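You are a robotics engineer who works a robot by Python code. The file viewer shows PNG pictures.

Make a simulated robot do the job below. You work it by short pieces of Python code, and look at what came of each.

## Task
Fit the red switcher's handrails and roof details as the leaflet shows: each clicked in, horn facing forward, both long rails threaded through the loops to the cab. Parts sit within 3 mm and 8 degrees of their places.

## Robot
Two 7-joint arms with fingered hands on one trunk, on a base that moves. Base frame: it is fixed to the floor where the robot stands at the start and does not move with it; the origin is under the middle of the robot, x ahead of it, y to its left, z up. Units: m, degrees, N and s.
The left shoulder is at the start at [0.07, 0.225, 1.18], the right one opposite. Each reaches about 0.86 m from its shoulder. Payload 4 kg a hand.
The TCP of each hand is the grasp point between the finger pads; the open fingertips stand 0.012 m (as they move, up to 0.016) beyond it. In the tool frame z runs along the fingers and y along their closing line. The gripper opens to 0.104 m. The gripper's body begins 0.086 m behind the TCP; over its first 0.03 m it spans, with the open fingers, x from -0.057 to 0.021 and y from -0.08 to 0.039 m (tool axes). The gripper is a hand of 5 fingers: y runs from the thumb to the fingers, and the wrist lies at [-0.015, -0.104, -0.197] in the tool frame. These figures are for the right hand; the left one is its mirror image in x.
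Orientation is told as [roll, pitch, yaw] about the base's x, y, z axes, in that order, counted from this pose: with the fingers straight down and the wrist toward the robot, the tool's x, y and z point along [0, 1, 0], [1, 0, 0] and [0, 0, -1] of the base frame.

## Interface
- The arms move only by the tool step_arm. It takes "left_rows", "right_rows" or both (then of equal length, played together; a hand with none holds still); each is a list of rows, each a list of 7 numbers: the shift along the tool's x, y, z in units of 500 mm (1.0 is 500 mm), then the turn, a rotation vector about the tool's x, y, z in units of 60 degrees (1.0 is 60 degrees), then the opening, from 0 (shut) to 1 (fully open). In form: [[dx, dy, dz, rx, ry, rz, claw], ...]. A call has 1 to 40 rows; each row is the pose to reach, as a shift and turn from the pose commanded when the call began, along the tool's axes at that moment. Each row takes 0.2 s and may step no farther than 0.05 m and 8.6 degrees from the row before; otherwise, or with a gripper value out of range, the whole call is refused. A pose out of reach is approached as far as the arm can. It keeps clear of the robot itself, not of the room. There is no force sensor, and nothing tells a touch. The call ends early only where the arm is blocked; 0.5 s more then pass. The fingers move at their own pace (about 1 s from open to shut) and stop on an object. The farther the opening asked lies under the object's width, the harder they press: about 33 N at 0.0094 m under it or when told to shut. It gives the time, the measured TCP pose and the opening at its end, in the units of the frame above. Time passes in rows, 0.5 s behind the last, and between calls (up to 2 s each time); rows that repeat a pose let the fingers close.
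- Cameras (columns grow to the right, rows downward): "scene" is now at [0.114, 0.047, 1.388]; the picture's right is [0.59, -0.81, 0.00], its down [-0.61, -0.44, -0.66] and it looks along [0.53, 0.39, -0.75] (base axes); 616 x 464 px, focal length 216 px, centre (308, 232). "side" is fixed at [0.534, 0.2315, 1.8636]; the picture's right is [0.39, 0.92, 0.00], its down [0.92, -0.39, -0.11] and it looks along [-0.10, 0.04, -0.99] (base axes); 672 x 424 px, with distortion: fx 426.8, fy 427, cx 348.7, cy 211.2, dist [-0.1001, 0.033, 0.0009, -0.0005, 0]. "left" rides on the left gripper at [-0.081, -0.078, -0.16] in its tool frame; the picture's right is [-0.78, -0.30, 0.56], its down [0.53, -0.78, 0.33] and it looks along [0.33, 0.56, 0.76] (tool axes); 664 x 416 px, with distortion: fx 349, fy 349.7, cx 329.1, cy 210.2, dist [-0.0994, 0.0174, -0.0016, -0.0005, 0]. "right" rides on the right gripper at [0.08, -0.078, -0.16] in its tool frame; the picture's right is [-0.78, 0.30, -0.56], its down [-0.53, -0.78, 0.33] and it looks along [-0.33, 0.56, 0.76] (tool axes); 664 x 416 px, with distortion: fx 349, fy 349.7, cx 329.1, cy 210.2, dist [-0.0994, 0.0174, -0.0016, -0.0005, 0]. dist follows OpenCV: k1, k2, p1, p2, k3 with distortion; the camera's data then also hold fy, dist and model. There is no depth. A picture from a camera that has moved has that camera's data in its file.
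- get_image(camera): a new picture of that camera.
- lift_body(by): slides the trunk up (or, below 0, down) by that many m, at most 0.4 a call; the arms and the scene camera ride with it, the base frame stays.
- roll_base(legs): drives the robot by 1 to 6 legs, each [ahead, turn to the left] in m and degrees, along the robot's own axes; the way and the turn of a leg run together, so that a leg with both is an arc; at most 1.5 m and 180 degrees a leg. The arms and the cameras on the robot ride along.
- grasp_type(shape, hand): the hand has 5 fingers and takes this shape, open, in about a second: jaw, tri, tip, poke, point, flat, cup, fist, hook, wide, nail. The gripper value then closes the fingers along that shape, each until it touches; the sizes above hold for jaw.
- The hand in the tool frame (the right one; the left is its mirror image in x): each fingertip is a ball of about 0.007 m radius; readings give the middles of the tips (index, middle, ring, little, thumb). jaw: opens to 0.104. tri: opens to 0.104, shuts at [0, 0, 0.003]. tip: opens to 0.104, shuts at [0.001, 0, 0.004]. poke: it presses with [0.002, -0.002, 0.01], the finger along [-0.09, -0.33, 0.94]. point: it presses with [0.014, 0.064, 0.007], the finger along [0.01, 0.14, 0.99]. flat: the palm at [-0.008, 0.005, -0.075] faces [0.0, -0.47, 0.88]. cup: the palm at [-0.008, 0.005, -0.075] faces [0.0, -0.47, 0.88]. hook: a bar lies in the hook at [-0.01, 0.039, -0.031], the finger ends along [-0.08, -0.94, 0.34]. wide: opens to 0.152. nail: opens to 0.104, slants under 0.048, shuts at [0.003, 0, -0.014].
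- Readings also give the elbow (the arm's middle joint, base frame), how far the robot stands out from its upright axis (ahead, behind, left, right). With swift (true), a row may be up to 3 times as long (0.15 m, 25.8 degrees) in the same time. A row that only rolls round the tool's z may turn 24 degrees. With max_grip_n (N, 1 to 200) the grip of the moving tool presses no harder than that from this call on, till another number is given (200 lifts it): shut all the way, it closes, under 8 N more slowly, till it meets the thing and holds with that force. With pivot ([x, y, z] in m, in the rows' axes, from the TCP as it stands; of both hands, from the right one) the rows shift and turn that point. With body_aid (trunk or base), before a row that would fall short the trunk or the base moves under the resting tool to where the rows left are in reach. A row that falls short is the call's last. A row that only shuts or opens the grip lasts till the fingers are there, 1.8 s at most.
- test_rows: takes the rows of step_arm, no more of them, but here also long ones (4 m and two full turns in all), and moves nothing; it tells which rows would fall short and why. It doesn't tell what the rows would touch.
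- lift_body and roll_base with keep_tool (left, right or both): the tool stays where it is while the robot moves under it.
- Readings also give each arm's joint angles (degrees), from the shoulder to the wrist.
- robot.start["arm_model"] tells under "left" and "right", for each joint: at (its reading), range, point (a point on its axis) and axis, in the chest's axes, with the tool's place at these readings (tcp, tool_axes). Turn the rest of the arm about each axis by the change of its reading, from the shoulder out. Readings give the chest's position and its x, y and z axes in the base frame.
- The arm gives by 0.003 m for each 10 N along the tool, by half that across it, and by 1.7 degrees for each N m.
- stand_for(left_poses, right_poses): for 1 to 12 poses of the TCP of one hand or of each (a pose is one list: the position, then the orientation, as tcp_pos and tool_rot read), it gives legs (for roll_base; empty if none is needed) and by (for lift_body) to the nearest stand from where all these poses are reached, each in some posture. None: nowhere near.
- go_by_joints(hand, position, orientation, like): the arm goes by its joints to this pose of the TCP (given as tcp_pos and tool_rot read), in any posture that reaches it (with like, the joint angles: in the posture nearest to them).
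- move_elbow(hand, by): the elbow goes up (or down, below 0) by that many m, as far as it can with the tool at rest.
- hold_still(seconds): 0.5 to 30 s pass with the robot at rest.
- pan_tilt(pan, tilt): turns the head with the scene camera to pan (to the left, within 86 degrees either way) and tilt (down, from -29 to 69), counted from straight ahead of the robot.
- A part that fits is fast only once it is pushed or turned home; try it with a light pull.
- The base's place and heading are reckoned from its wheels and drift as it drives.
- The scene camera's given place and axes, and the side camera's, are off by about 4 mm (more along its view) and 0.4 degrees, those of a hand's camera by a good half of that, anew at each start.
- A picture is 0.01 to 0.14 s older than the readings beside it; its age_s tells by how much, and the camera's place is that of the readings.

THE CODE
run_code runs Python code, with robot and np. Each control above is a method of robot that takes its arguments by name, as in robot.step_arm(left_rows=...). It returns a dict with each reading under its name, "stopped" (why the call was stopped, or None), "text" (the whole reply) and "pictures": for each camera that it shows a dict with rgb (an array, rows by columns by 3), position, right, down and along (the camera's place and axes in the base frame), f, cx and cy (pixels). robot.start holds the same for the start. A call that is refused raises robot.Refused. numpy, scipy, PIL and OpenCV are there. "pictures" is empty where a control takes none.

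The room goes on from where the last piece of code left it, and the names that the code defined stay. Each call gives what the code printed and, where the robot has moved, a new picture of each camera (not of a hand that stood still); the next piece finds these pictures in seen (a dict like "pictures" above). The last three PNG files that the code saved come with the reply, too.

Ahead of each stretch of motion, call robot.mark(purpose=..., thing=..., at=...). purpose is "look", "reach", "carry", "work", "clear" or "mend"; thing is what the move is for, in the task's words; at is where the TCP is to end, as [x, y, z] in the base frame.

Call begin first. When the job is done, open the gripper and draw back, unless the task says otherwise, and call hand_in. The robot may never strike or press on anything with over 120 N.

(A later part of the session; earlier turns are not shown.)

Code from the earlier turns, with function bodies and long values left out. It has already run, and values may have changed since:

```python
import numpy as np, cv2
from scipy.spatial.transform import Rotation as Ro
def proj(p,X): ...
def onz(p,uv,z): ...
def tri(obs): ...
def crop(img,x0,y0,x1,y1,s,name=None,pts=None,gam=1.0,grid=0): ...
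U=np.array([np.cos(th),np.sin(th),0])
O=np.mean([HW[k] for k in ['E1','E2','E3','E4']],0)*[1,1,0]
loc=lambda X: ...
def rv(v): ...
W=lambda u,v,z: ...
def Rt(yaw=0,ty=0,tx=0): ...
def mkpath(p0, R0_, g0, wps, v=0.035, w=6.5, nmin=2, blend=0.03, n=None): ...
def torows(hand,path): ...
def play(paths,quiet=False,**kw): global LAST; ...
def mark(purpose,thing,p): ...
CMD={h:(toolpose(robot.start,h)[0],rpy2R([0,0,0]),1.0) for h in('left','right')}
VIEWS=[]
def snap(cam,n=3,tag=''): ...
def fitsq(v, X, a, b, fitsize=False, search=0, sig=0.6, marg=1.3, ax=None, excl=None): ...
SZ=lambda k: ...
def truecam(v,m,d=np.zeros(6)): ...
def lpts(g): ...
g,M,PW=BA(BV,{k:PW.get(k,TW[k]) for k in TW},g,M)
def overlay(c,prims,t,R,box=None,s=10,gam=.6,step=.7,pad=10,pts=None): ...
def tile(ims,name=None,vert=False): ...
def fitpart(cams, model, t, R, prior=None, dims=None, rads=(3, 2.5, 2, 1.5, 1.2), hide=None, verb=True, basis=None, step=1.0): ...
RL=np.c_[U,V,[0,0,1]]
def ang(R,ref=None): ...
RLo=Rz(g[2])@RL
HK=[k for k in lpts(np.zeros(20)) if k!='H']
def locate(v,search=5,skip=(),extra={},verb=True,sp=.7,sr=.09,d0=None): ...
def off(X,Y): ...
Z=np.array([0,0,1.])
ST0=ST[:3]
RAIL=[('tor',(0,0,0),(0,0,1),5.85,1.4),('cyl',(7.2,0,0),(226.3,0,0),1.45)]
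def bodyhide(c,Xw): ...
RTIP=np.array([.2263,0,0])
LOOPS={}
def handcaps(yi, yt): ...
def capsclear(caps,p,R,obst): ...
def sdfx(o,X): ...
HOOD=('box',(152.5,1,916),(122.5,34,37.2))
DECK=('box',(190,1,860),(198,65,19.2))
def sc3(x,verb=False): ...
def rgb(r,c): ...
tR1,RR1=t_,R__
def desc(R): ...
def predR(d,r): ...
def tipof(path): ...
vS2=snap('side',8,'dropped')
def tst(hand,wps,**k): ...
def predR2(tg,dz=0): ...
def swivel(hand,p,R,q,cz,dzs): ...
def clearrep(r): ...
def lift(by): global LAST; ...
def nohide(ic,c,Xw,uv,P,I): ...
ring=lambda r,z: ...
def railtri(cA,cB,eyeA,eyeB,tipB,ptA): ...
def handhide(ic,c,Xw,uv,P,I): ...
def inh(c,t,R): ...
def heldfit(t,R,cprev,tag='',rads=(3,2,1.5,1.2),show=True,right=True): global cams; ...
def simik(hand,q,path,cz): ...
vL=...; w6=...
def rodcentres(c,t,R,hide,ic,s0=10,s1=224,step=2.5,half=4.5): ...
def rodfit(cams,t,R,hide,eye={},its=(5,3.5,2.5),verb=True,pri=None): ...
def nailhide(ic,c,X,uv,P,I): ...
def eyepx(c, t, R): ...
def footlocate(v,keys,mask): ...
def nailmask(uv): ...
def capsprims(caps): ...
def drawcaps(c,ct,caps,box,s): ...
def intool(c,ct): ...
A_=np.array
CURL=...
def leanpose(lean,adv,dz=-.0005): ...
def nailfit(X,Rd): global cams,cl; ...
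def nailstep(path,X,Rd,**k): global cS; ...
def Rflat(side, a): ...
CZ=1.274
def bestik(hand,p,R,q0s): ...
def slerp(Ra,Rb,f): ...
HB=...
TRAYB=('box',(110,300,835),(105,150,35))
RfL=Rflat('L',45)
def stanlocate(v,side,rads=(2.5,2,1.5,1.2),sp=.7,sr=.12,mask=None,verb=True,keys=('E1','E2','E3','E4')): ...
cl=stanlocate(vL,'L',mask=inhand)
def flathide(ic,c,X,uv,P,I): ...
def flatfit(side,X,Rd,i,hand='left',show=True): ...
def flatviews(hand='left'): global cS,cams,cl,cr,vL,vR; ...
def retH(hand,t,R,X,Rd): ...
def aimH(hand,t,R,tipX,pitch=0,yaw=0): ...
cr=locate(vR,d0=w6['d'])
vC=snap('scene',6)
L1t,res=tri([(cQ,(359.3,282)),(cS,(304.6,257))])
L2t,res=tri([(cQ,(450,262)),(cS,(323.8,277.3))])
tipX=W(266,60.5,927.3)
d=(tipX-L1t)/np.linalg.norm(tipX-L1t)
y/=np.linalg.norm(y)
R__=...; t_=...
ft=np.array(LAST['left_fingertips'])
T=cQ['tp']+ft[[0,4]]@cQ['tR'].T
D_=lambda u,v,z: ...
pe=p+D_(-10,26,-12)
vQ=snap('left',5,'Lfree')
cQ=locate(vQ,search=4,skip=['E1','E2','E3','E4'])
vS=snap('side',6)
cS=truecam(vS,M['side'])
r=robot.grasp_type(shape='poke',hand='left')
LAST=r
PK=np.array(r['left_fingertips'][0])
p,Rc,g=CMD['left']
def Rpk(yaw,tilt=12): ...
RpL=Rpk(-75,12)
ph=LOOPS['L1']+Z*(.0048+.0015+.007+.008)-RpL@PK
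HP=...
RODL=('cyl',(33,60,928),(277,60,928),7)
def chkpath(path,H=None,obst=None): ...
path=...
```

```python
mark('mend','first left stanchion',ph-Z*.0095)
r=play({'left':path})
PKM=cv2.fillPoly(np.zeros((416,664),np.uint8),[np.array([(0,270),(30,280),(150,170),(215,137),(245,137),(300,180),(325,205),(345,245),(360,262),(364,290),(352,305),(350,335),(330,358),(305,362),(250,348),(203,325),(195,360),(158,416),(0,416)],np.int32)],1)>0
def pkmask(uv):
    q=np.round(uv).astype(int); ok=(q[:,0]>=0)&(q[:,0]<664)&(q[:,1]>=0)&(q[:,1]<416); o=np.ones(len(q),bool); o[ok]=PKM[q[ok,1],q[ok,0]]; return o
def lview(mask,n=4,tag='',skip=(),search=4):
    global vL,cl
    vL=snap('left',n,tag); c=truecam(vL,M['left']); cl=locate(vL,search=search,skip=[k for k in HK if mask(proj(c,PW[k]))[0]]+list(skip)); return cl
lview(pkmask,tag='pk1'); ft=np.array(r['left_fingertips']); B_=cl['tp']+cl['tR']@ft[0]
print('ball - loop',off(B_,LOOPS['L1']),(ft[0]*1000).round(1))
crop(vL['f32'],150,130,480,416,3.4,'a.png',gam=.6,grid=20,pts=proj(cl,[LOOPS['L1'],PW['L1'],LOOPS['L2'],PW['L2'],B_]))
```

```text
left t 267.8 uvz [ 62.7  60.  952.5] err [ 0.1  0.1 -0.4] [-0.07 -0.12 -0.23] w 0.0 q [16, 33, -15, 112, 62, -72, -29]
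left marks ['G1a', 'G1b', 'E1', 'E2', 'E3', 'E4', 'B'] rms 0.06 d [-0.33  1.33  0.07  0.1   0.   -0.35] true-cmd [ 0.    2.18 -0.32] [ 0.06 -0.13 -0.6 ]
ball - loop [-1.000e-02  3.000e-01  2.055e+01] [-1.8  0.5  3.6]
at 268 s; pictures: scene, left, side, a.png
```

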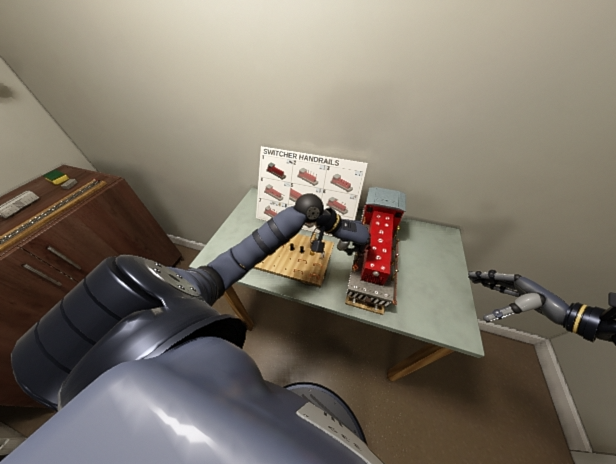

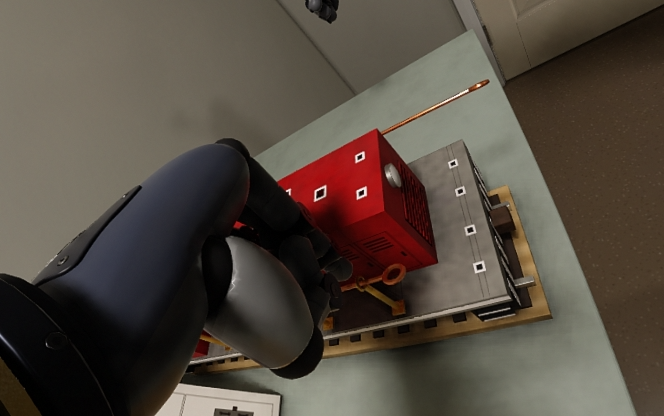

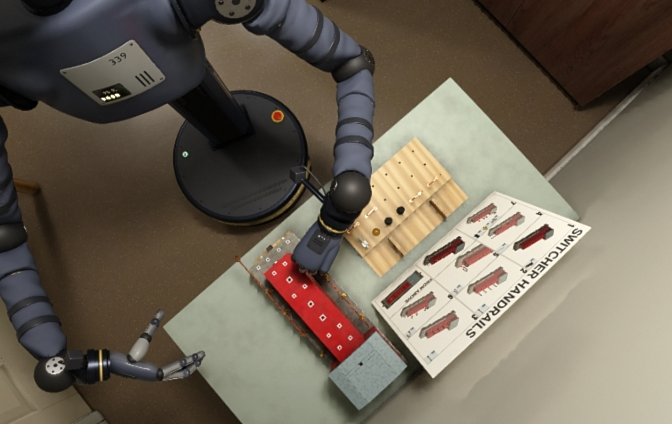

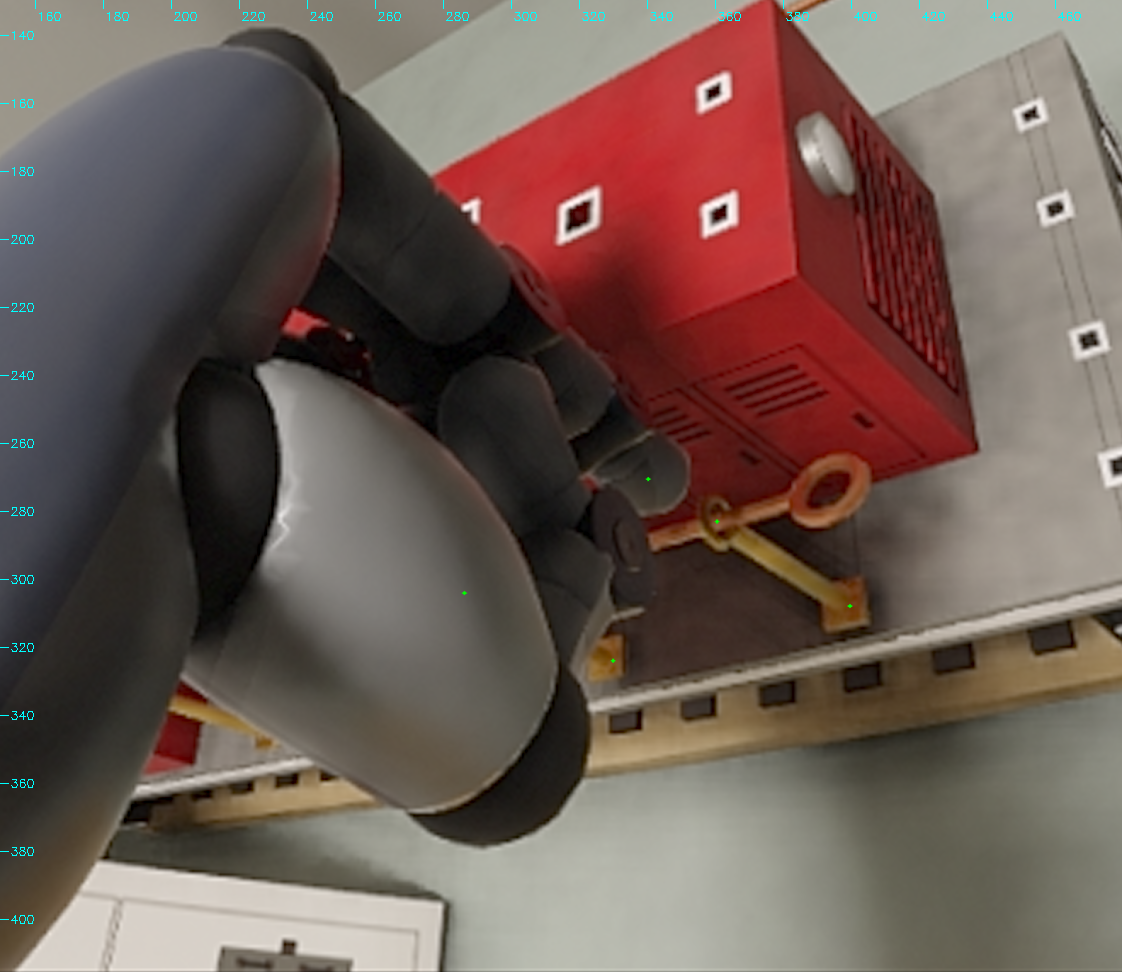

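```python
def stanz(c,k,mask,dzs=(0,1.6),lat=.15):
    best=[]
    for dz in dzs:
        t,R,_=fitpart([c],ST0,PW[k]+Z*(.00235+dz/1000),RLo,rads=(1.6,1.3,1.1),verb=False,step=.6,hide=lambda ic,c,X,uv,P,I:mask(uv)|bodyhide(c,X),prior=lambda a,b:np.r_[(a-PW[k])[:2]*1000/lat,ang(b,RLo)/1]); best.append((round(FITQ),off(t,PW[k]+Z*.00235).tolist(),ang(R,RLo).round(1).tolist()))
    print(k,best)
stanz(cl,'L1',pkmask); vA,cA=vL,cl
p,Rc,g=CMD['left']; e=(LOOPS['L1']-B_)*[1,1,0]
r=play({'left':[(p+e-Z*d/1000,Rc,g) for d in(2,5,7.5,10,12.2,13.8,13.8)]}); print((np.array(r['left_fingertips'][0])*1000).round(1))
lview(pkmask,tag='pk1p'); vB,cB=vL,cl; print('ball - loop',off(cl['tp']+cl['tR']@np.array(r['left_fingertips'][0]),LOOPS['L1']))
stanz(cl,'L1',pkmask)
def footim(c,k,s=14,w=16): q=proj(c,PW[k])[0]; return overlay(c,ST0,PW[k]+Z*.00235,RLo,box=np.r_[q-[w,w],q+[w,w]],s=s,step=1.5,gam=.5)
tile([footim(cA,'L1'),footim(cB,'L1'),crop(vB['f32'],320,245,400,310,7,gam=.5)],'a.png')
```

```text
L1 [(83, [0.2, 0.33, 0.62], [-0.4, -1.1, -0.1]), (82, [0.18, 0.33, 0.66], [0.1, -0.4, -0.4])]
left t 269.3 uvz [ 61.8  60.2 940.8] err [-0.8  0.6  1.7] [-0.14 -0.24 -0.21] w 0.0 q [14, 32, -15, 111, 62, -71, -31]
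[-1.8 -0.1  3.1]
left marks ['G1a', 'G1b', 'E1', 'E2', 'E3', 'E4', 'B'] rms 0.07 d [-0.24  1.32 -0.12  0.06 -0.05 -0.39] true-cmd [-0.77  1.81  1.64] [ 0.01 -0.23 -0.64]
ball - loop [-0.94  0.29  9.07]
L1 [(64, [0.13, 0.16, -0.33], [0.6, -0.0, -0.2]), (67, [0.23, 0.29, 0.09], [0.8, -0.4, -0.2])]
at 269 s; pictures: scene, left, side, a.png
```

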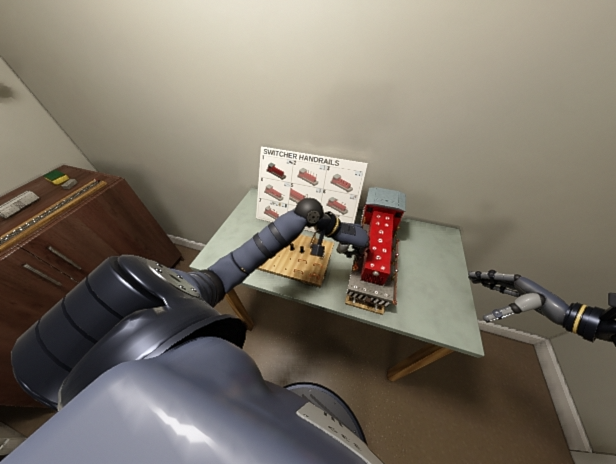

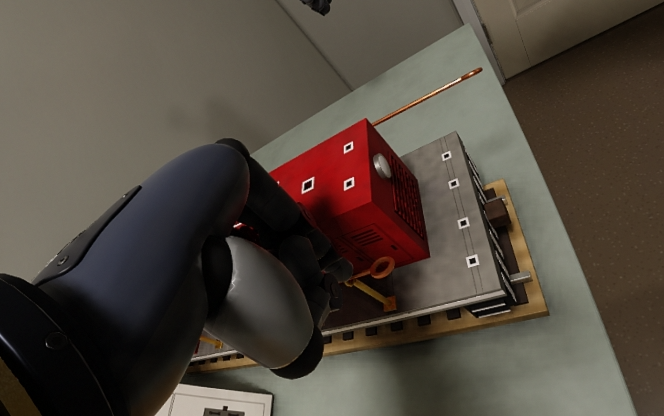

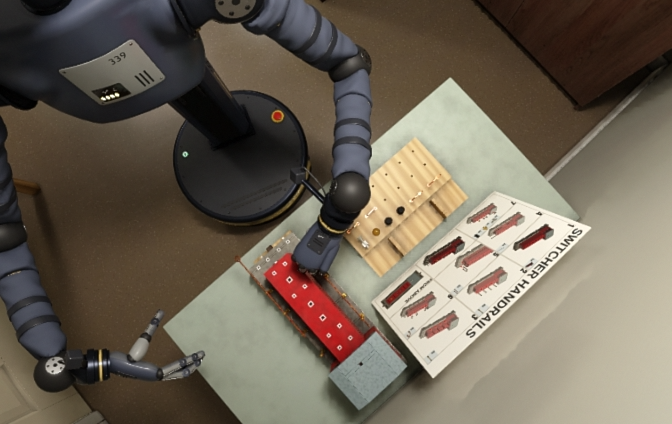

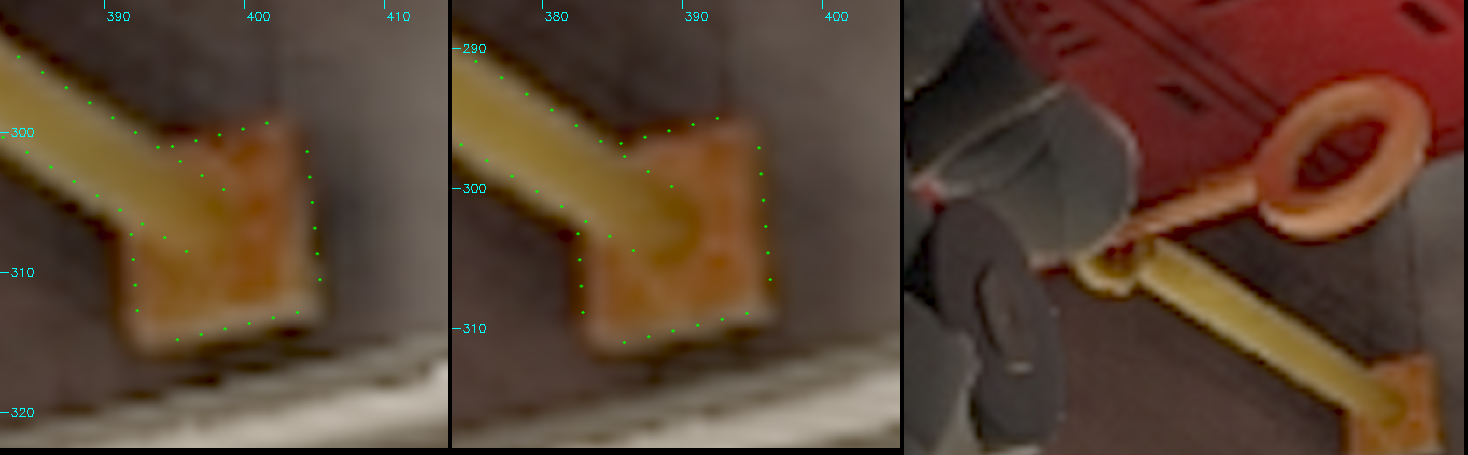

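```python
p,Rc,g=CMD['left']
r=play({'left':[(p+U*.0004-Z*d/1000,Rc,g) for d in(1.4,2.6,2.6)]}); print((np.array(r['left_fingertips'][0])*1000).round(1))
lview(pkmask,tag='pk1p2'); vB2,cB2=vL,cl; print('ball - loop',off(cl['tp']+cl['tR']@np.array(r['left_fingertips'][0]),LOOPS['L1']))
stanz(cl,'L1',pkmask)
tile([footim(cB,'L1'),footim(cB2,'L1'),crop(vB2['f32'],320,245,400,310,7,gam=.5)],'a.png')
```

```text
left t 270.1 uvz [ 61.7  59.3 939.6] err [-1.3 -0.3  3.1] [-0.24 -0.27 -0.31] w 0.0 q [14, 31, -15, 111, 62, -70, -31]
[-2.  -1.   2.5]
left marks ['G1a', 'G1b', 'E1', 'E2', 'E3', 'E4'] rms 0.07 d [ 0.05  1.94  0.2   0.09 -0.04 -0.34] true-cmd [-1.25  1.    3.35] [-0.08 -0.29 -0.65]
ball - loop [-1.46  0.4   8.58]
L1 [(57, [0.09, 0.1, -0.28], [0.1, 0.0, -0.8]), (56, [0.13, 0.13, -0.13], [0.3, 0.1, -1.0])]
at 270 s; pictures: scene, side, a.png
```

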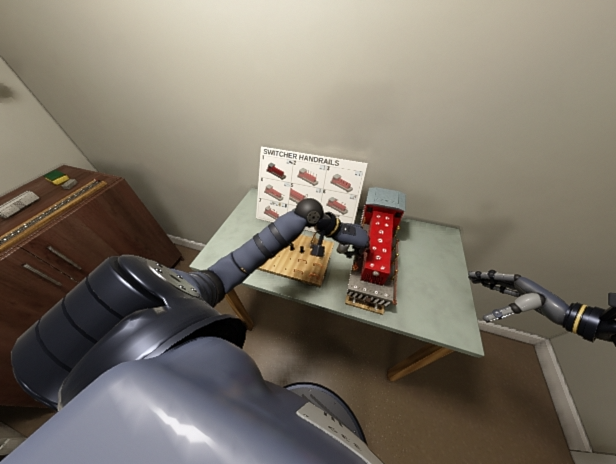

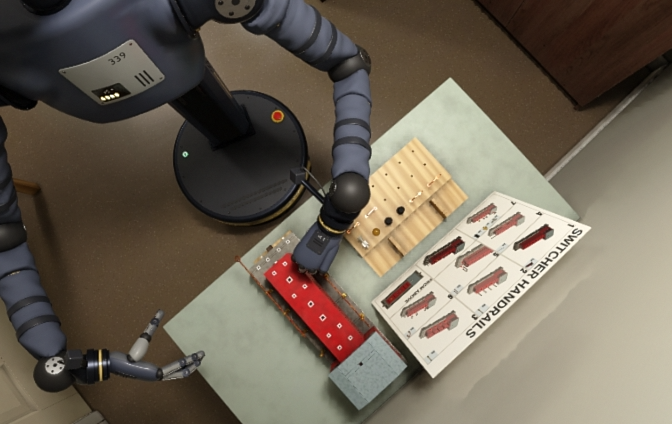

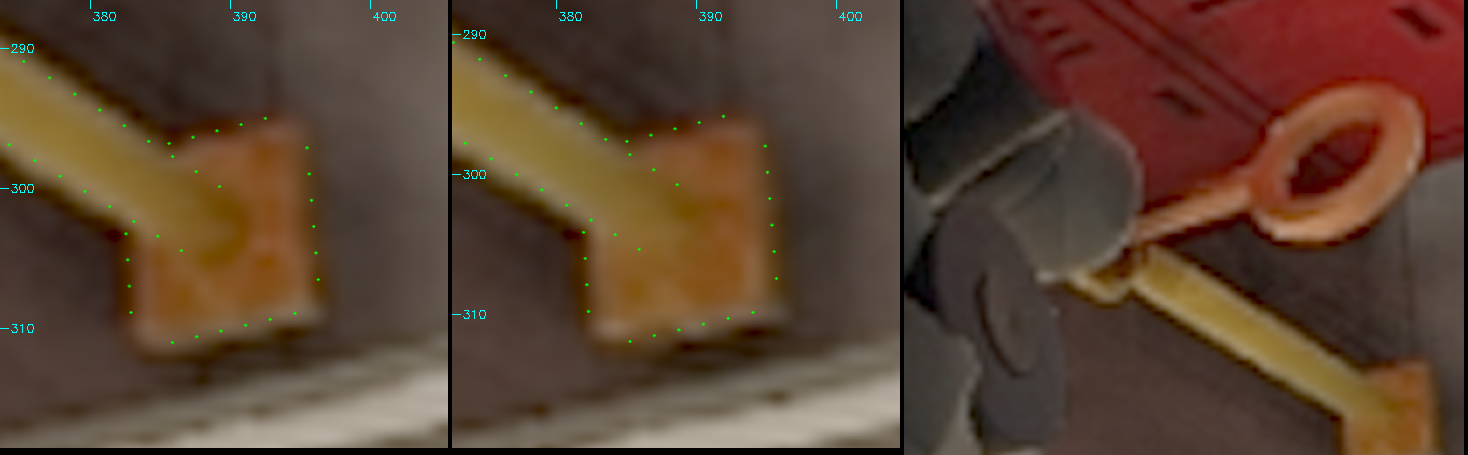

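```python
p,Rc,g=CMD['left']; z1=p[2]-.0015
ph=p*[1,1,0]+Z*(z1+.0135)+(LOOPS['L2']-LOOPS['L1'])+U*.0004
path=[(p-Z*.0015,Rc,g),(p-Z*.0015,Rc,g),(p+Z*.002,Rc,g),(p+Z*.007,Rc,g)]+mkpath(p+Z*.007,Rc,g,[(p+Z*.015+U*.005,Rc,g),(ph+Z*.003-U*.005,Rc,g),(ph,Rc,g)],v=.02,blend=.008)
mark('mend','second left stanchion',ph-Z*.009)
r=play({'left':path})
lview(pkmask,tag='pk2'); B_=cl['tp']+cl['tR']@np.array(r['left_fingertips'][0]); print('ball - loop',off(B_,LOOPS['L2']))
stanz(cl,'L1',pkmask); stanz(cl,'L2',pkmask); vA,cA=vL,cl
tile([footim(cl,'L1'),footim(cl,'L2'),crop(vL['f32'],320,215,520,310,4.5,gam=.5)],'a.png')
```

```text
left t 272.3 uvz [123.6  58.  948.2] err [ 0.1 -1.6 -0.3] [-0.    0.   -0.35] w 0.0 q [24, 30, -16, 98, 65, -72, -36]
left marks ['G1a', 'G1b', 'G2a', 'G2b', 'E1', 'E2', 'E3', 'E4', 'B'] rms 0.04 d [-0.52  1.62  0.62  0.07 -0.05 -0.4 ] true-cmd [-0.18  0.78 -0.55] [ 0.06 -0.07 -0.74]
ball - loop [ 0.21 -2.26 16.79]
L1 [(121, [-0.02, -0.07, 0.16], [-0.4, 0.1, -0.7]), (118, [0.01, -0.08, 0.08], [-0.1, 0.2, -0.6])]
L2 [(68, [0.2, 0.27, 0.91], [0.3, -0.5, 0.7]), (68, [0.2, 0.27, 0.91], [0.3, -0.5, 0.7])]
at 272 s; pictures: scene, left, side, a.png
```

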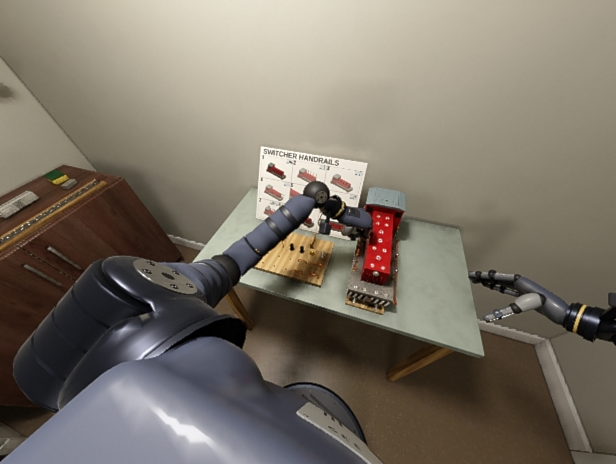

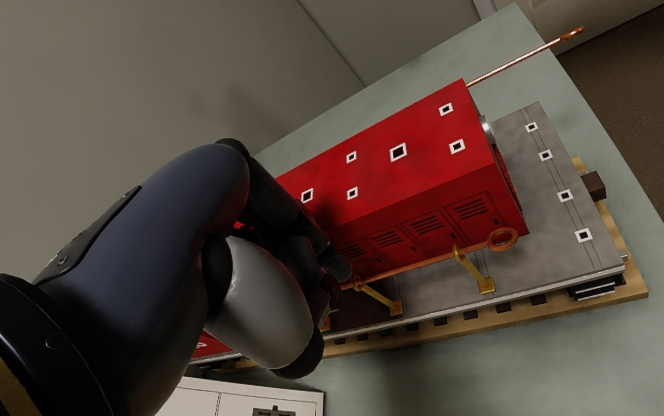

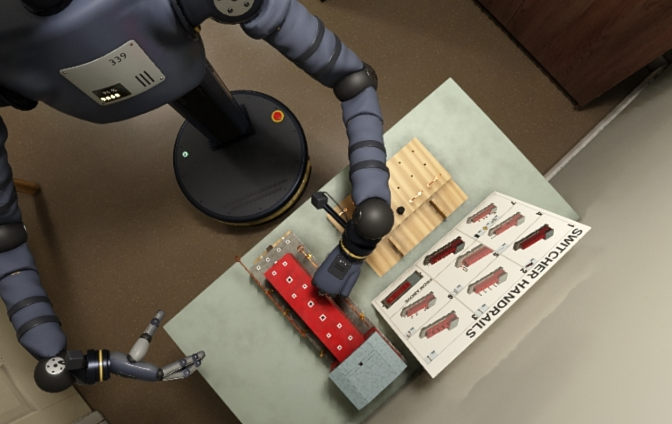

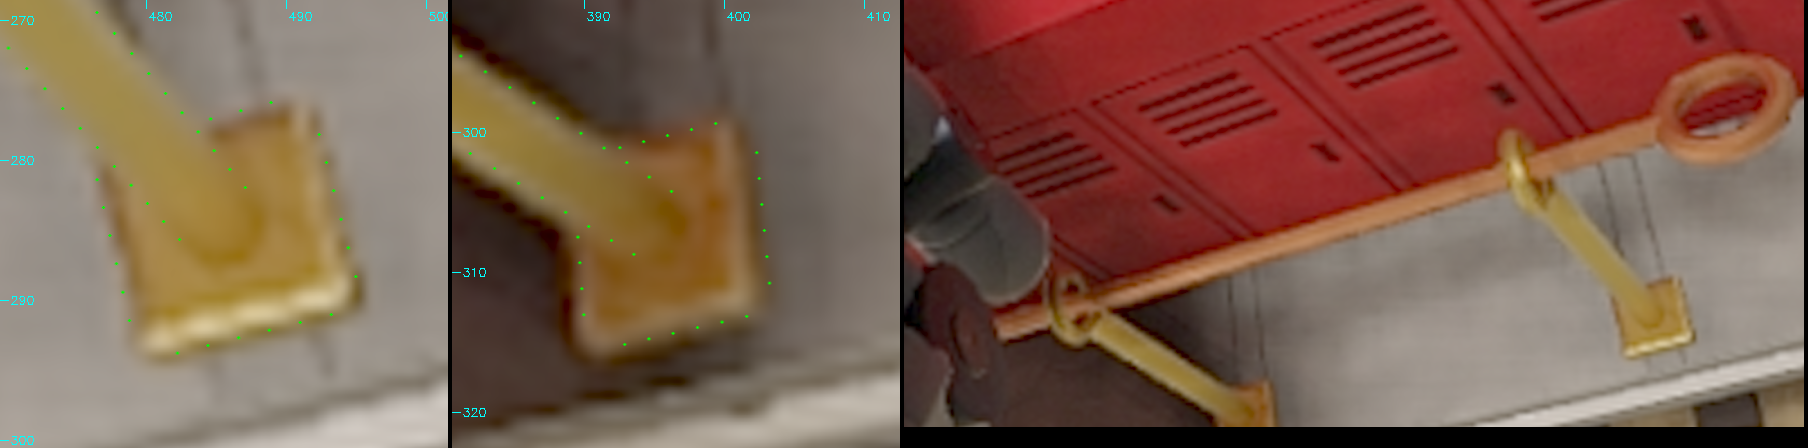

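```python
def pokepress(k,B_,tot=4.8,seat=8.6,lead=(.0005,0)):
    p,Rc,g=CMD['left']; o=off(B_,LOOPS[k]); e=D_(-o[0],-o[1],0)*.9; dz=o[2]-seat+tot
    r=play({'left':[(p+e+U*lead[0]*f-Z*dz*f/1000,Rc,g) for f in(.08,.25,.48,.7,.88,1,1)]})
    lview(pkmask,tag='pk'+k); print('pressed: ball - loop',off(cl['tp']+cl['tR']@np.array(r['left_fingertips'][0]),LOOPS[k])); stanz(cl,k,pkmask)
    return [footim(cl,k),crop(vL['f32'],320,245,400,310,7,gam=.5)]
tile(pokepress('L2',B_),'a.png')
```

```text
left t 274.0 uvz [125.1  61.1 940.2] err [ 1.2 -0.6  4.7] [-0.26 -0.58 -0.04] w 0.0 q [23, 30, -16, 97, 66, -71, -38]
left marks ['G1a', 'G1b', 'G2a', 'G2b', 'E1', 'E2', 'E3', 'E4', 'B'] rms 0.05 d [ 0.01  1.75  0.39  0.06 -0.01 -0.45] true-cmd [1.44 0.94 3.99] [-0.21 -0.5  -0.56]
pressed: ball - loop [2.22 0.94 8.13]
L2 [(69, [0.09, 0.11, -0.13], [0.8, -0.5, -1.0]), (69, [0.08, 0.1, -0.14], [0.7, -0.5, -1.1])]
at 274 s; pictures: scene, left, side, a.png
```

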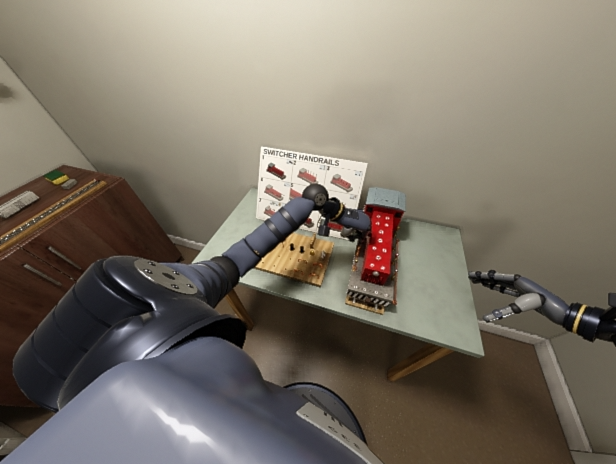

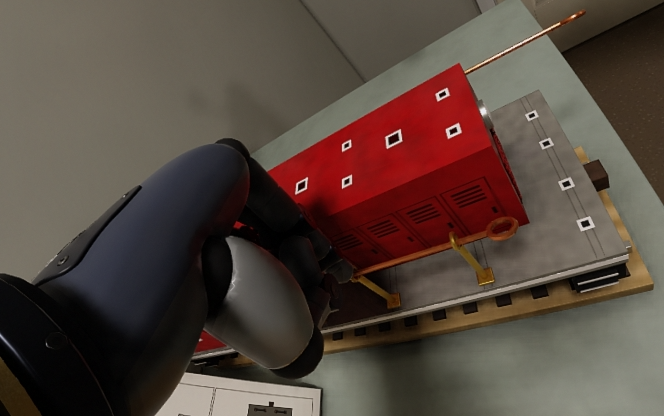

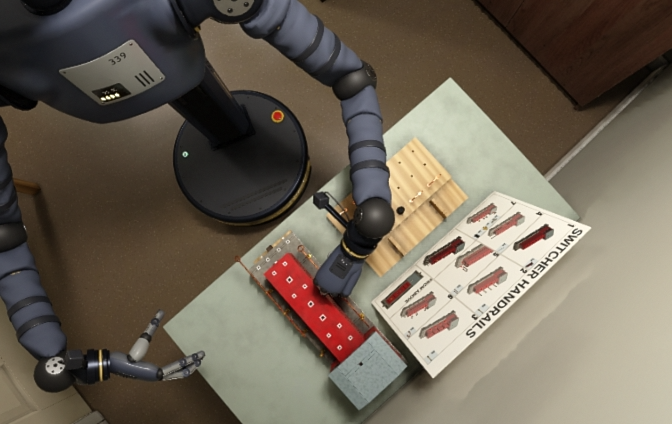

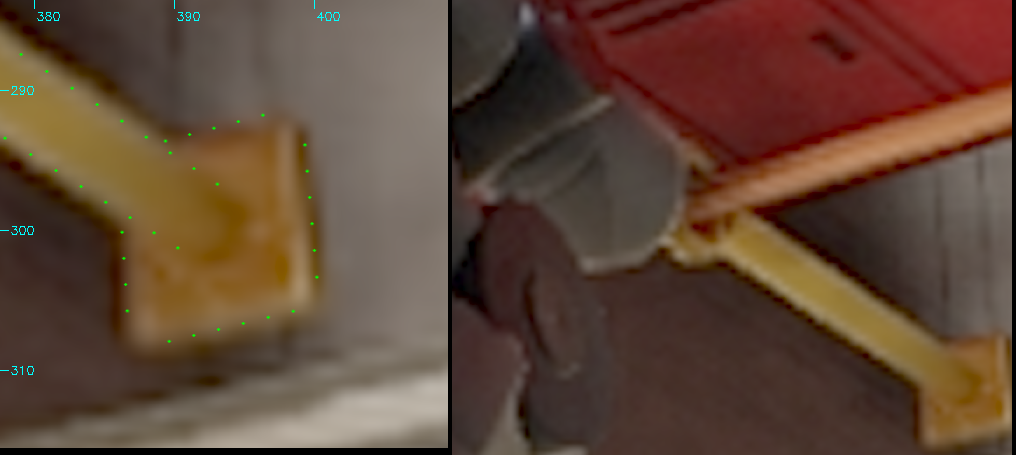

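```python
def pokemove(k0,k1,bias=(-.9,-.3)):
    global B_
    p,Rc,g=CMD['left']; ph=p+Z*.0125+(LOOPS[k1]-LOOPS[k0])+D_(bias[0],bias[1],0)
    path=[(p+Z*.002,Rc,g),(p+Z*.005,Rc,g),(p+Z*.009,Rc,g)]+mkpath(p+Z*.009,Rc,g,[(p+Z*.016+U*.005,Rc,g),(ph+Z*.003-U*.005,Rc,g),(ph,Rc,g)],v=.02,blend=.008)
    r=play({'left':path}); lview(pkmask,tag='pk'+k1); B_=cl['tp']+cl['tR']@np.array(r['left_fingertips'][0]); print('ball - loop',off(B_,LOOPS[k1]))
mark('mend','third left stanchion',CMD['left'][0]+U*.06+Z*.004)
pokemove('L2','L3')
for k in('L1','L2','L3'): stanz(cl,k,pkmask)
tile([footim(cl,'L1'),footim(cl,'L2'),footim(cl,'L3')],'a.png')
```

```text
left t 276.1 uvz [183.   60.5 947.2] err [-0.  -0.7 -0.8] [ 0.07  0.12 -0.07] w 0.0 q [33, 28, -17, 83, 68, -72, -44]
left marks ['G1a', 'G1b', 'G2a', 'G2b', 'B', 'S1', 'S2'] rms 0.06 d [ 0.09  1.31  0.44  0.04 -0.15 -0.36] true-cmd [ 0.13  0.85 -0.28] [ 0.05  0.   -0.38]
ball - loop [-1.78  2.56 16.99]
L1 [(124, [0.16, -0.04, 0.98], [-1.1, -0.1, 0.4]), (124, [0.15, -0.04, 0.98], [-1.1, -0.1, 0.3])]
L2 [(121, [-0.02, -0.04, 0.31], [-0.4, 0.1, -0.1]), (123, [-0.03, -0.03, 0.44], [-0.5, 0.0, 0.1])]
L3 [(74, [0.09, 0.12, 0.66], [0.5, -0.3, 1.0]), (74, [0.09, 0.11, 0.66], [0.5, -0.3, 1.0])]
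at 276 s; pictures: scene, left, side, a.png
```

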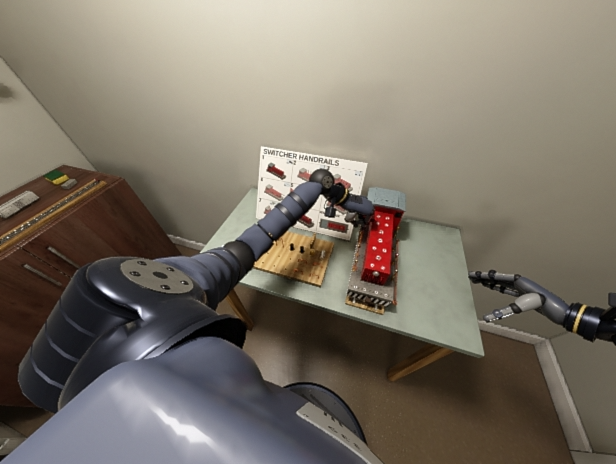

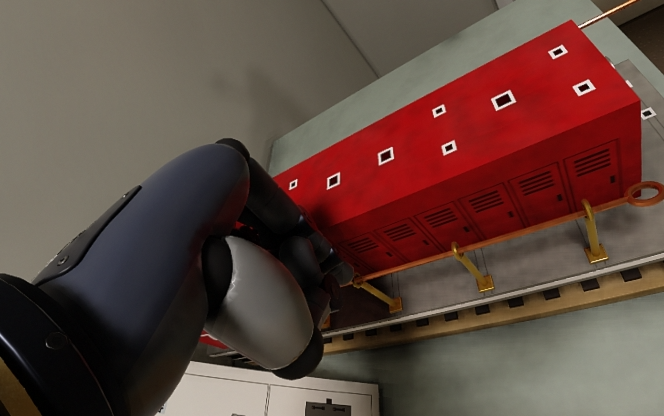

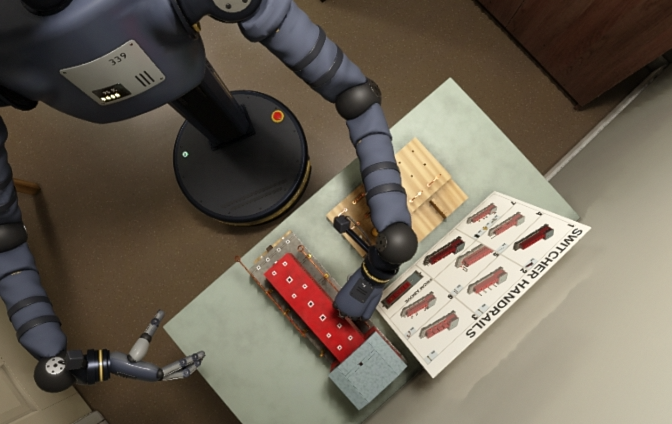

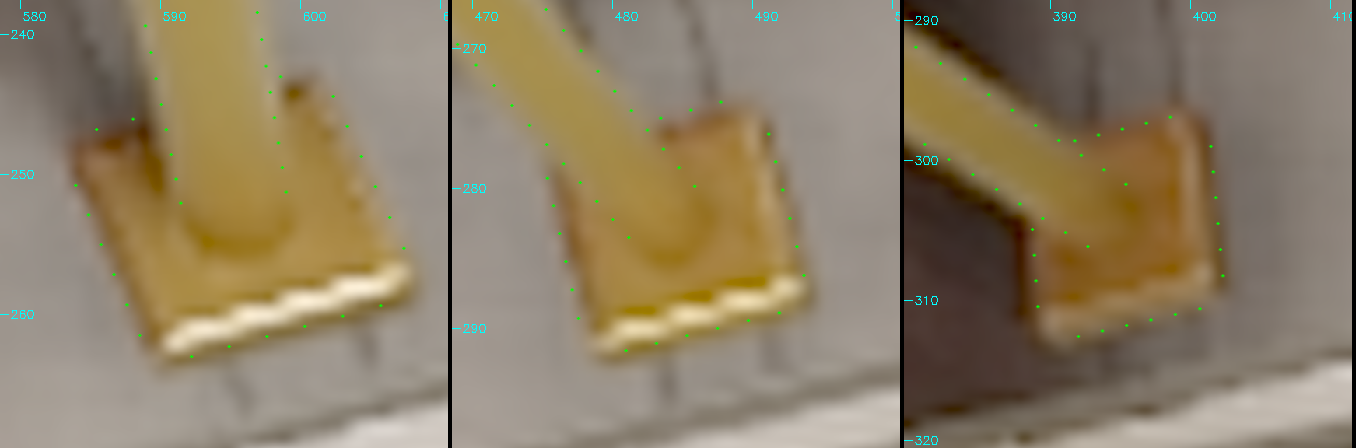

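```python
vR=snap('right',6); cr=locate(vR,d0=w6['d'])
vS=snap('side',8); cS=truecam(vS,M['side'])
for k in('E1','E2','E3','E4','G1a','G1b','B','G2a','G2b','G4b','G3b'):
    cc,q,_=fitsq(cS,PW[k],*SZ(k),marg=1.0); print(k,round(q,2),off(onz(cS,cc,PW[k][2])[0],PW[k])[:2],end='; ')
print()
for v in VIEWS:
    if v['cam']=='left' and len(v.get('obs',{}))>=4 and v['read']['time_s']>150: print(v['read']['time_s'],len(v['obs']),v['d'].round(2),np.round(v['read']['left_joint angles']).astype(int).tolist(), np.round(v['read']['robot x, y, heading'],4).tolist())
```

```text
right marks ['G1a', 'G1b', 'G2a', 'G2b', 'G3a', 'G3b', 'G4a', 'G4b', 'E1', 'E2', 'E3', 'E4', 'B', 'S1', 'S2'] rms 0.09 d [-2.01  1.12 -0.62  0.01  0.06 -0.36] true-cmd [-1.57  1.61  0.53] [-0.12  0.01 -0.37]
E1 0.77 [-0.34  3.28]; E2 0 [-0.49  0.38]; E3 0 [-1.83 -0.1 ]; E4 0 [ 3.25 -0.81]; G1a 0 [-1.4  -0.21]; G1b 0.96 [ 0.16 -2.52]; B 0.96 [ 0.29 -2.11]; G2a 0.94 [ 0.03 -1.68]; G2b 0.94 [ 0.35 -1.85]; G4b 0.93 [ 0.49 -0.59]; G3b 0.95 [ 0.23 -1.08]; 
167.5 4 [ 0.17 -0.55  0.57 -0.01 -0.    0.  ] [95, 30, -102, 107, 82, -56, 5] [0.0006, 0.0028, -0.0]
168.8 4 [ 0.55 -0.67 -0.19 -0.01 -0.02 -0.02] [96, 30, -102, 105, 85, -55, 2] [0.0006, 0.0028, -0.0]
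170.7 4 [-0.03 -0.78  0.42  0.01  0.01 -0.01] [96, 30, -102, 104, 85, -55, 2] [0.0006, 0.0028, -0.0]
232.7 4 [ 0.65 -1.11 -0.14  0.06 -0.08 -0.01] [18, 44, -30, 96, 111, -60, -65] [0.0006, 0.0028, -0.0]
234.6 5 [ 0.6   0.6  -0.15  0.08 -0.11  0.04] [18, 44, -30, 95, 111, -60, -65] [0.0006, 0.0028, -0.0]
242.0 5 [ 0.89 -0.47  0.13  0.02  0.   -0.15] [-9, 55, -62, 139, -32, -53, -115] [0.0006, 0.0028, -0.0]
243.7 4 [ 0.35 -0.85  0.41 -0.01  0.   -0.07] [-4, 52, -62, 138, -26, -54, -119] [0.0006, 0.0028, -0.0]
245.2 7 [ 0.89 -0.99  0.17 -0.1   0.05 -0.21] [-4, 52, -62, 138, -26, -54, -119] [0.0006, 0.0028, -0.0]
246.9 6 [-1.08 -1.31  1.45  0.03 -0.06  0.29] [2, 54, -60, 136, -17, -53, -120] [0.0006, 0.0028, -0.0]
254.6 8 [ 0.68 -0.78  0.41  0.   -0.03 -0.12] [15, 54, -56, 127, 4, -48, -127] [0.0007, 0.0028, -0.0]
256.4 9 [ 0.53 -1.32  0.22 -0.06  0.07 -0.11] [16, 54, -56, 125, 5, -47, -127] [0.0007, 0.0028, -0.0]
257.9 6 [ 0.15 -0.86  0.79 -0.02  0.03 -0.07] [15, 54, -56, 126, 3, -47, -127] [0.0006, 0.0028, -0.0]
267.8 7 [-0.33  1.33  0.07  0.1   0.   -0.35] [16, 33, -15, 112, 62, -72, -29] [0.0006, 0.0028, -0.0]
269.3 7 [-0.24  1.32 -0.12  0.06 -0.05 -0.39] [14, 32, -15, 111, 62, -71, -31] [0.0006, 0.0028, -0.0]
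270.1 6 [ 0.05  1.94  0.2   0.09 -0.04 -0.34] [14, 31, -15, 111, 62, -70, -31] [0.0006, 0.0028, -0.0]
272.3 9 [-0.52  1.62  0.62  0.07 -0.05 -0.4 ] [24, 30, -16, 98, 65, -72, -36] [0.0006, 0.0028, -0.0]
274.0 9 [ 0.01  1.75  0.39  0.06 -0.01 -0.45] [23, 30, -16, 97, 66, -71, -38] [0.0006, 0.0028, -0.0]
276.1 7 [ 0.09  1.31  0.44  0.04 -0.15 -0.36] [33, 28, -17, 83, 68, -72, -44] [0.0006, 0.0028, -0.0]
at 276 s; pictures: none, as the robot has not moved
```

```python
print([k for k in PW])
def sidemarks(v,P,search=3):
    c=truecam(v,M['side']); o={}
    for k in P:
        if k[0] in 'LR' or k=='H': continue
        cc,q,_=fitsq(c,P[k],*SZ(k),marg=1.0,search=search)
        if cc is not None and q>.88: o[k]=onz(c,cc,P[k][2])[0]
    return o
LK=[k for k in lpts(np.zeros(20))]; P0={k:PW[k].copy() for k in LK}
oA=sidemarks(vS2,P0); oB=sidemarks(vS,P0); ks=[k for k in oA if k in oB]
def rigid(A,B):
    a,b=A.mean(0),B.mean(0); th=np.arctan2(np.cross(A-a,B-b)[:,2].sum(),((A-a)*(B-b)).sum()); Rr=rv([0,0,np.degrees(th)]); return Rr,b-Rr@a,np.degrees(th)
A=np.array([oA[k] for k in ks]); B=np.array([oB[k] for k in ks]); Rr,tr,th=rigid(A,B)
print(ks,'turn',th,'res',(np.linalg.norm(A@Rr.T+tr-B,axis=1)*1000).round(2))
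for k in('E1','L1','L4','H'): print(k,off(Rr@P0[k]+tr,P0[k]))
for v in VIEWS:
    if v['cam']=='side' and v['read']['time_s']>250:
        o=sidemarks(v,{k:P0[k] for k in('G1b','B','G2b')}); print(v['read']['time_s'],{k:off(o[k],P0[k])[:2].tolist() for k in o})
vr0=[v for v in VIEWS if v['cam']=='right' and v['read']['time_s']>257][0]
tile([crop(v['f32'],110,230,270,360,5,gam=.5,grid=20) for v in(vr0,vR)],'a.png')
```

```text
['sA1', 'sA2', 'sA3', 'sA4', 'sB1', 'sB2', 'sB3', 'sB4', 'sA1t', 'sA2t', 'sA3t', 'sB1t', 'sB2t', 'sB3t', 'e1a', 'e1b', 'e2a', 'g1a', 'g1b', 'g2a', 'g2b', 'g3a', 'g3b', 'g4a', 'g4b', 'st1', 'st2', 'st1t', 'st2t', 'ring1', 'ring2', 'tip1', 'tip2', 'trayFR', 'trayFL', 'trayBR', 'trayBL', 'sA4t', 'sB4t', 'e2b', 'L1', 'R1', 'G1a', 'G1b', 'L2', 'R2', 'G2a', 'G2b', 'L3', 'R3', 'G3a', 'G3b', 'L4', 'R4', 'G4a', 'G4b', 'E1', 'E2', 'E3', 'E4', 'B', 'S1', 'S2', 'H', 'ring1f', 'ring2f']
['G1a', 'G1b', 'G2a', 'G3a', 'G3b', 'G4a', 'G4b', 'E2', 'E4', 'B', 'S1', 'S2'] turn 0.4363301056475677 res [0.28 0.33 0.34 0.35 0.19 0.23 0.1  0.17 0.15 0.18 0.02 0.13]
E1 [-0.12 -2.6   0.  ]
L1 [-0.23 -2.16  0.  ]
L4 [-0.23 -0.79  0.  ]
H [ 0.22 -0.34  0.  ]
252.2 {'G1b': [0.03, -0.01], 'B': [0.08, 0.12]}
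257.9 {'G1b': [0.03, -0.0], 'B': [0.08, 0.11]}
260.4 {'G1b': [0.03, -0.01], 'B': [0.08, 0.13]}
276.1 {'G1b': [0.33, -2.62], 'B': [0.29, -2.11], 'G2b': [0.34, -1.82]}
at 276 s; pictures: a.png
```

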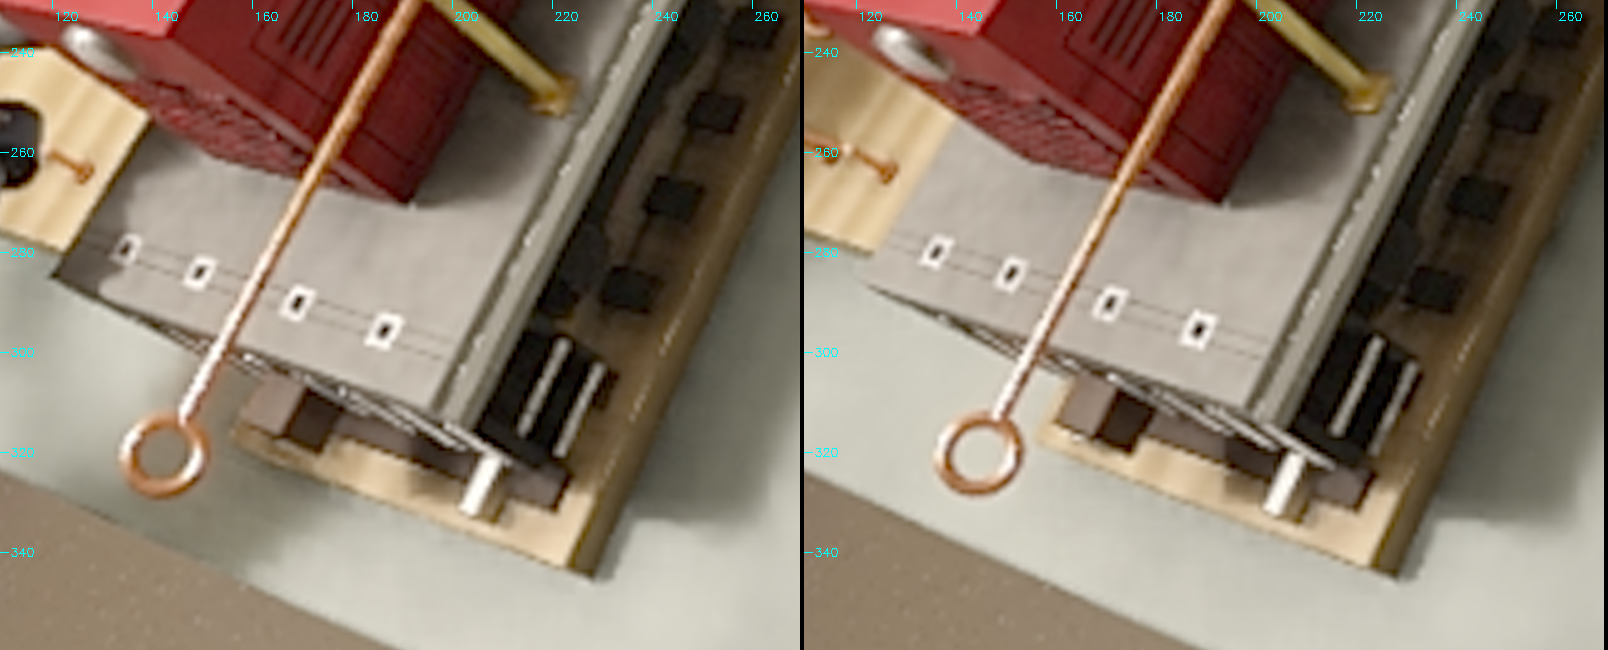

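```python
Rr2=rv([0,0,.47]); cpt=np.mean([P0[k] for k in ks],0); tr2=Rr@cpt+tr-Rr2@cpt
def shiftloco(Rr,tr):
    global RLo,tR1,RR1
    for k in LK: PW[k]=Rr@PW[k]+tr
    for k in LOOPS: LOOPS[k]=Rr@LOOPS[k]+tr
    RLo=Rr@RLo; tR1=Rr@tR1+tr; RR1=Rr@RR1
shiftloco(Rr2,tr2)
cr=locate(vR,d0=np.zeros(6)); w6=vR
for v in [v for v in VIEWS if v['tag'].startswith('pk')]:
    c=truecam(v,M['left']); c=locate(v,search=4,skip=[k for k in HK if pkmask(proj(c,PW[k]))[0]]); print(v['tag'])
    for k in {'pk1':['L1'],'pk1p':[],'pk1p2':['L1'],'pk2':['L1','L2'],'pkL2':['L1','L2'],'pkL3':['L1','L2','L3']}[v['tag']]: stanz(c,k,pkmask,dzs=(.5,))
cl=c; B_=cl['tp']+cl['tR']@np.array(LAST['left_fingertips'][0]); print('ball - loop',off(B_,LOOPS['L3']),LAST['left_fingertips'][0])
crop(vL['f32'],310,240,390,310,9,'a.png',gam=.5,pts=proj(cl,[B_,LOOPS['L3']]))
```

```text
right marks ['G1a', 'G1b', 'G2a', 'G2b', 'G3a', 'G3b', 'G4a', 'G4b', 'E1', 'E2', 'E3', 'E4', 'B', 'S1', 'S2'] rms 0.06 d [ 0.22 -0.34 -0.73 -0.   -0.01 -0.02] true-cmd [ 0.08 -0.48  0.42] [-0.15 -0.05 -0.04]
left marks ['G1a', 'G1b', 'E1', 'E2', 'E3', 'E4', 'B'] rms 0.03 d [ 0.23 -0.81  0.02  0.04 -0.    0.01] true-cmd [-0.15 -0.02 -0.37] [ 0.   -0.12 -0.25]
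pk1
L1 [(83, [0.2, 0.33, 0.77], [-0.5, -1.1, -0.2])]
left marks ['G1a', 'G1b', 'E1', 'E2', 'E3', 'E4', 'B'] rms 0.04 d [ 0.3  -0.83 -0.15  0.02 -0.05 -0.01] true-cmd [-0.94 -0.4   1.6 ] [-0.03 -0.21 -0.27]
pk1p
left marks ['G1a', 'G1b', 'E1', 'E2', 'E3', 'E4', 'B'] rms 0.04 d [ 0.59 -0.19  0.21  0.04 -0.05  0.02] true-cmd [-1.41 -1.19  3.36] [-0.13 -0.29 -0.29]
pk1p2
L1 [(57, [0.1, 0.11, -0.16], [-0.0, 0.0, -0.8])]
left marks ['G1a', 'G1b', 'G2a', 'G2b', 'E1', 'E2', 'E3', 'E4', 'B'] rms 0.04 d [-0.16 -0.1   0.58  0.05 -0.04  0.01] true-cmd [-0.38 -0.97 -0.59] [ 0.04 -0.06 -0.32]
pk2
L1 [(122, [0.0, -0.06, 0.23], [-0.4, 0.1, -0.7])]
L2 [(67, [0.18, 0.24, 1.01], [0.2, -0.4, 0.7])]
left marks ['G1a', 'G1b', 'G2a', 'G2b', 'E1', 'E2', 'E3', 'E4', 'B'] rms 0.04 d [ 0.34  0.04  0.35  0.04 -0.01 -0.02] true-cmd [ 1.21 -0.78  3.96] [-0.23 -0.49 -0.13]
pkL2
L1 [(123, [-0.06, -0.06, 0.37], [-0.6, 0.1, -1.2])]
L2 [(69, [0.07, 0.09, -0.05], [0.8, -0.5, -1.0])]
left marks ['G1a', 'G1b', 'G2a', 'G2b', 'B', 'S1', 'S2'] rms 0.06 d [ 0.36  0.03  0.4   0.03 -0.07  0.  ] true-cmd [-0.02 -0.45 -0.32] [ 0.07  0.08 -0.02]
pkL3
L1 [(125, [0.16, -0.04, 0.75], [-1.0, -0.0, 0.3])]
L2 [(122, [0.01, -0.02, 0.32], [-0.4, 0.1, -0.2])]
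L3 [(74, [0.06, 0.09, 0.73], [0.4, -0.2, 0.9])]
ball - loop [-1.67  2.45 16.95] [-0.0033, -0.0018, 0.0018]
at 276 s; pictures: a.png
```

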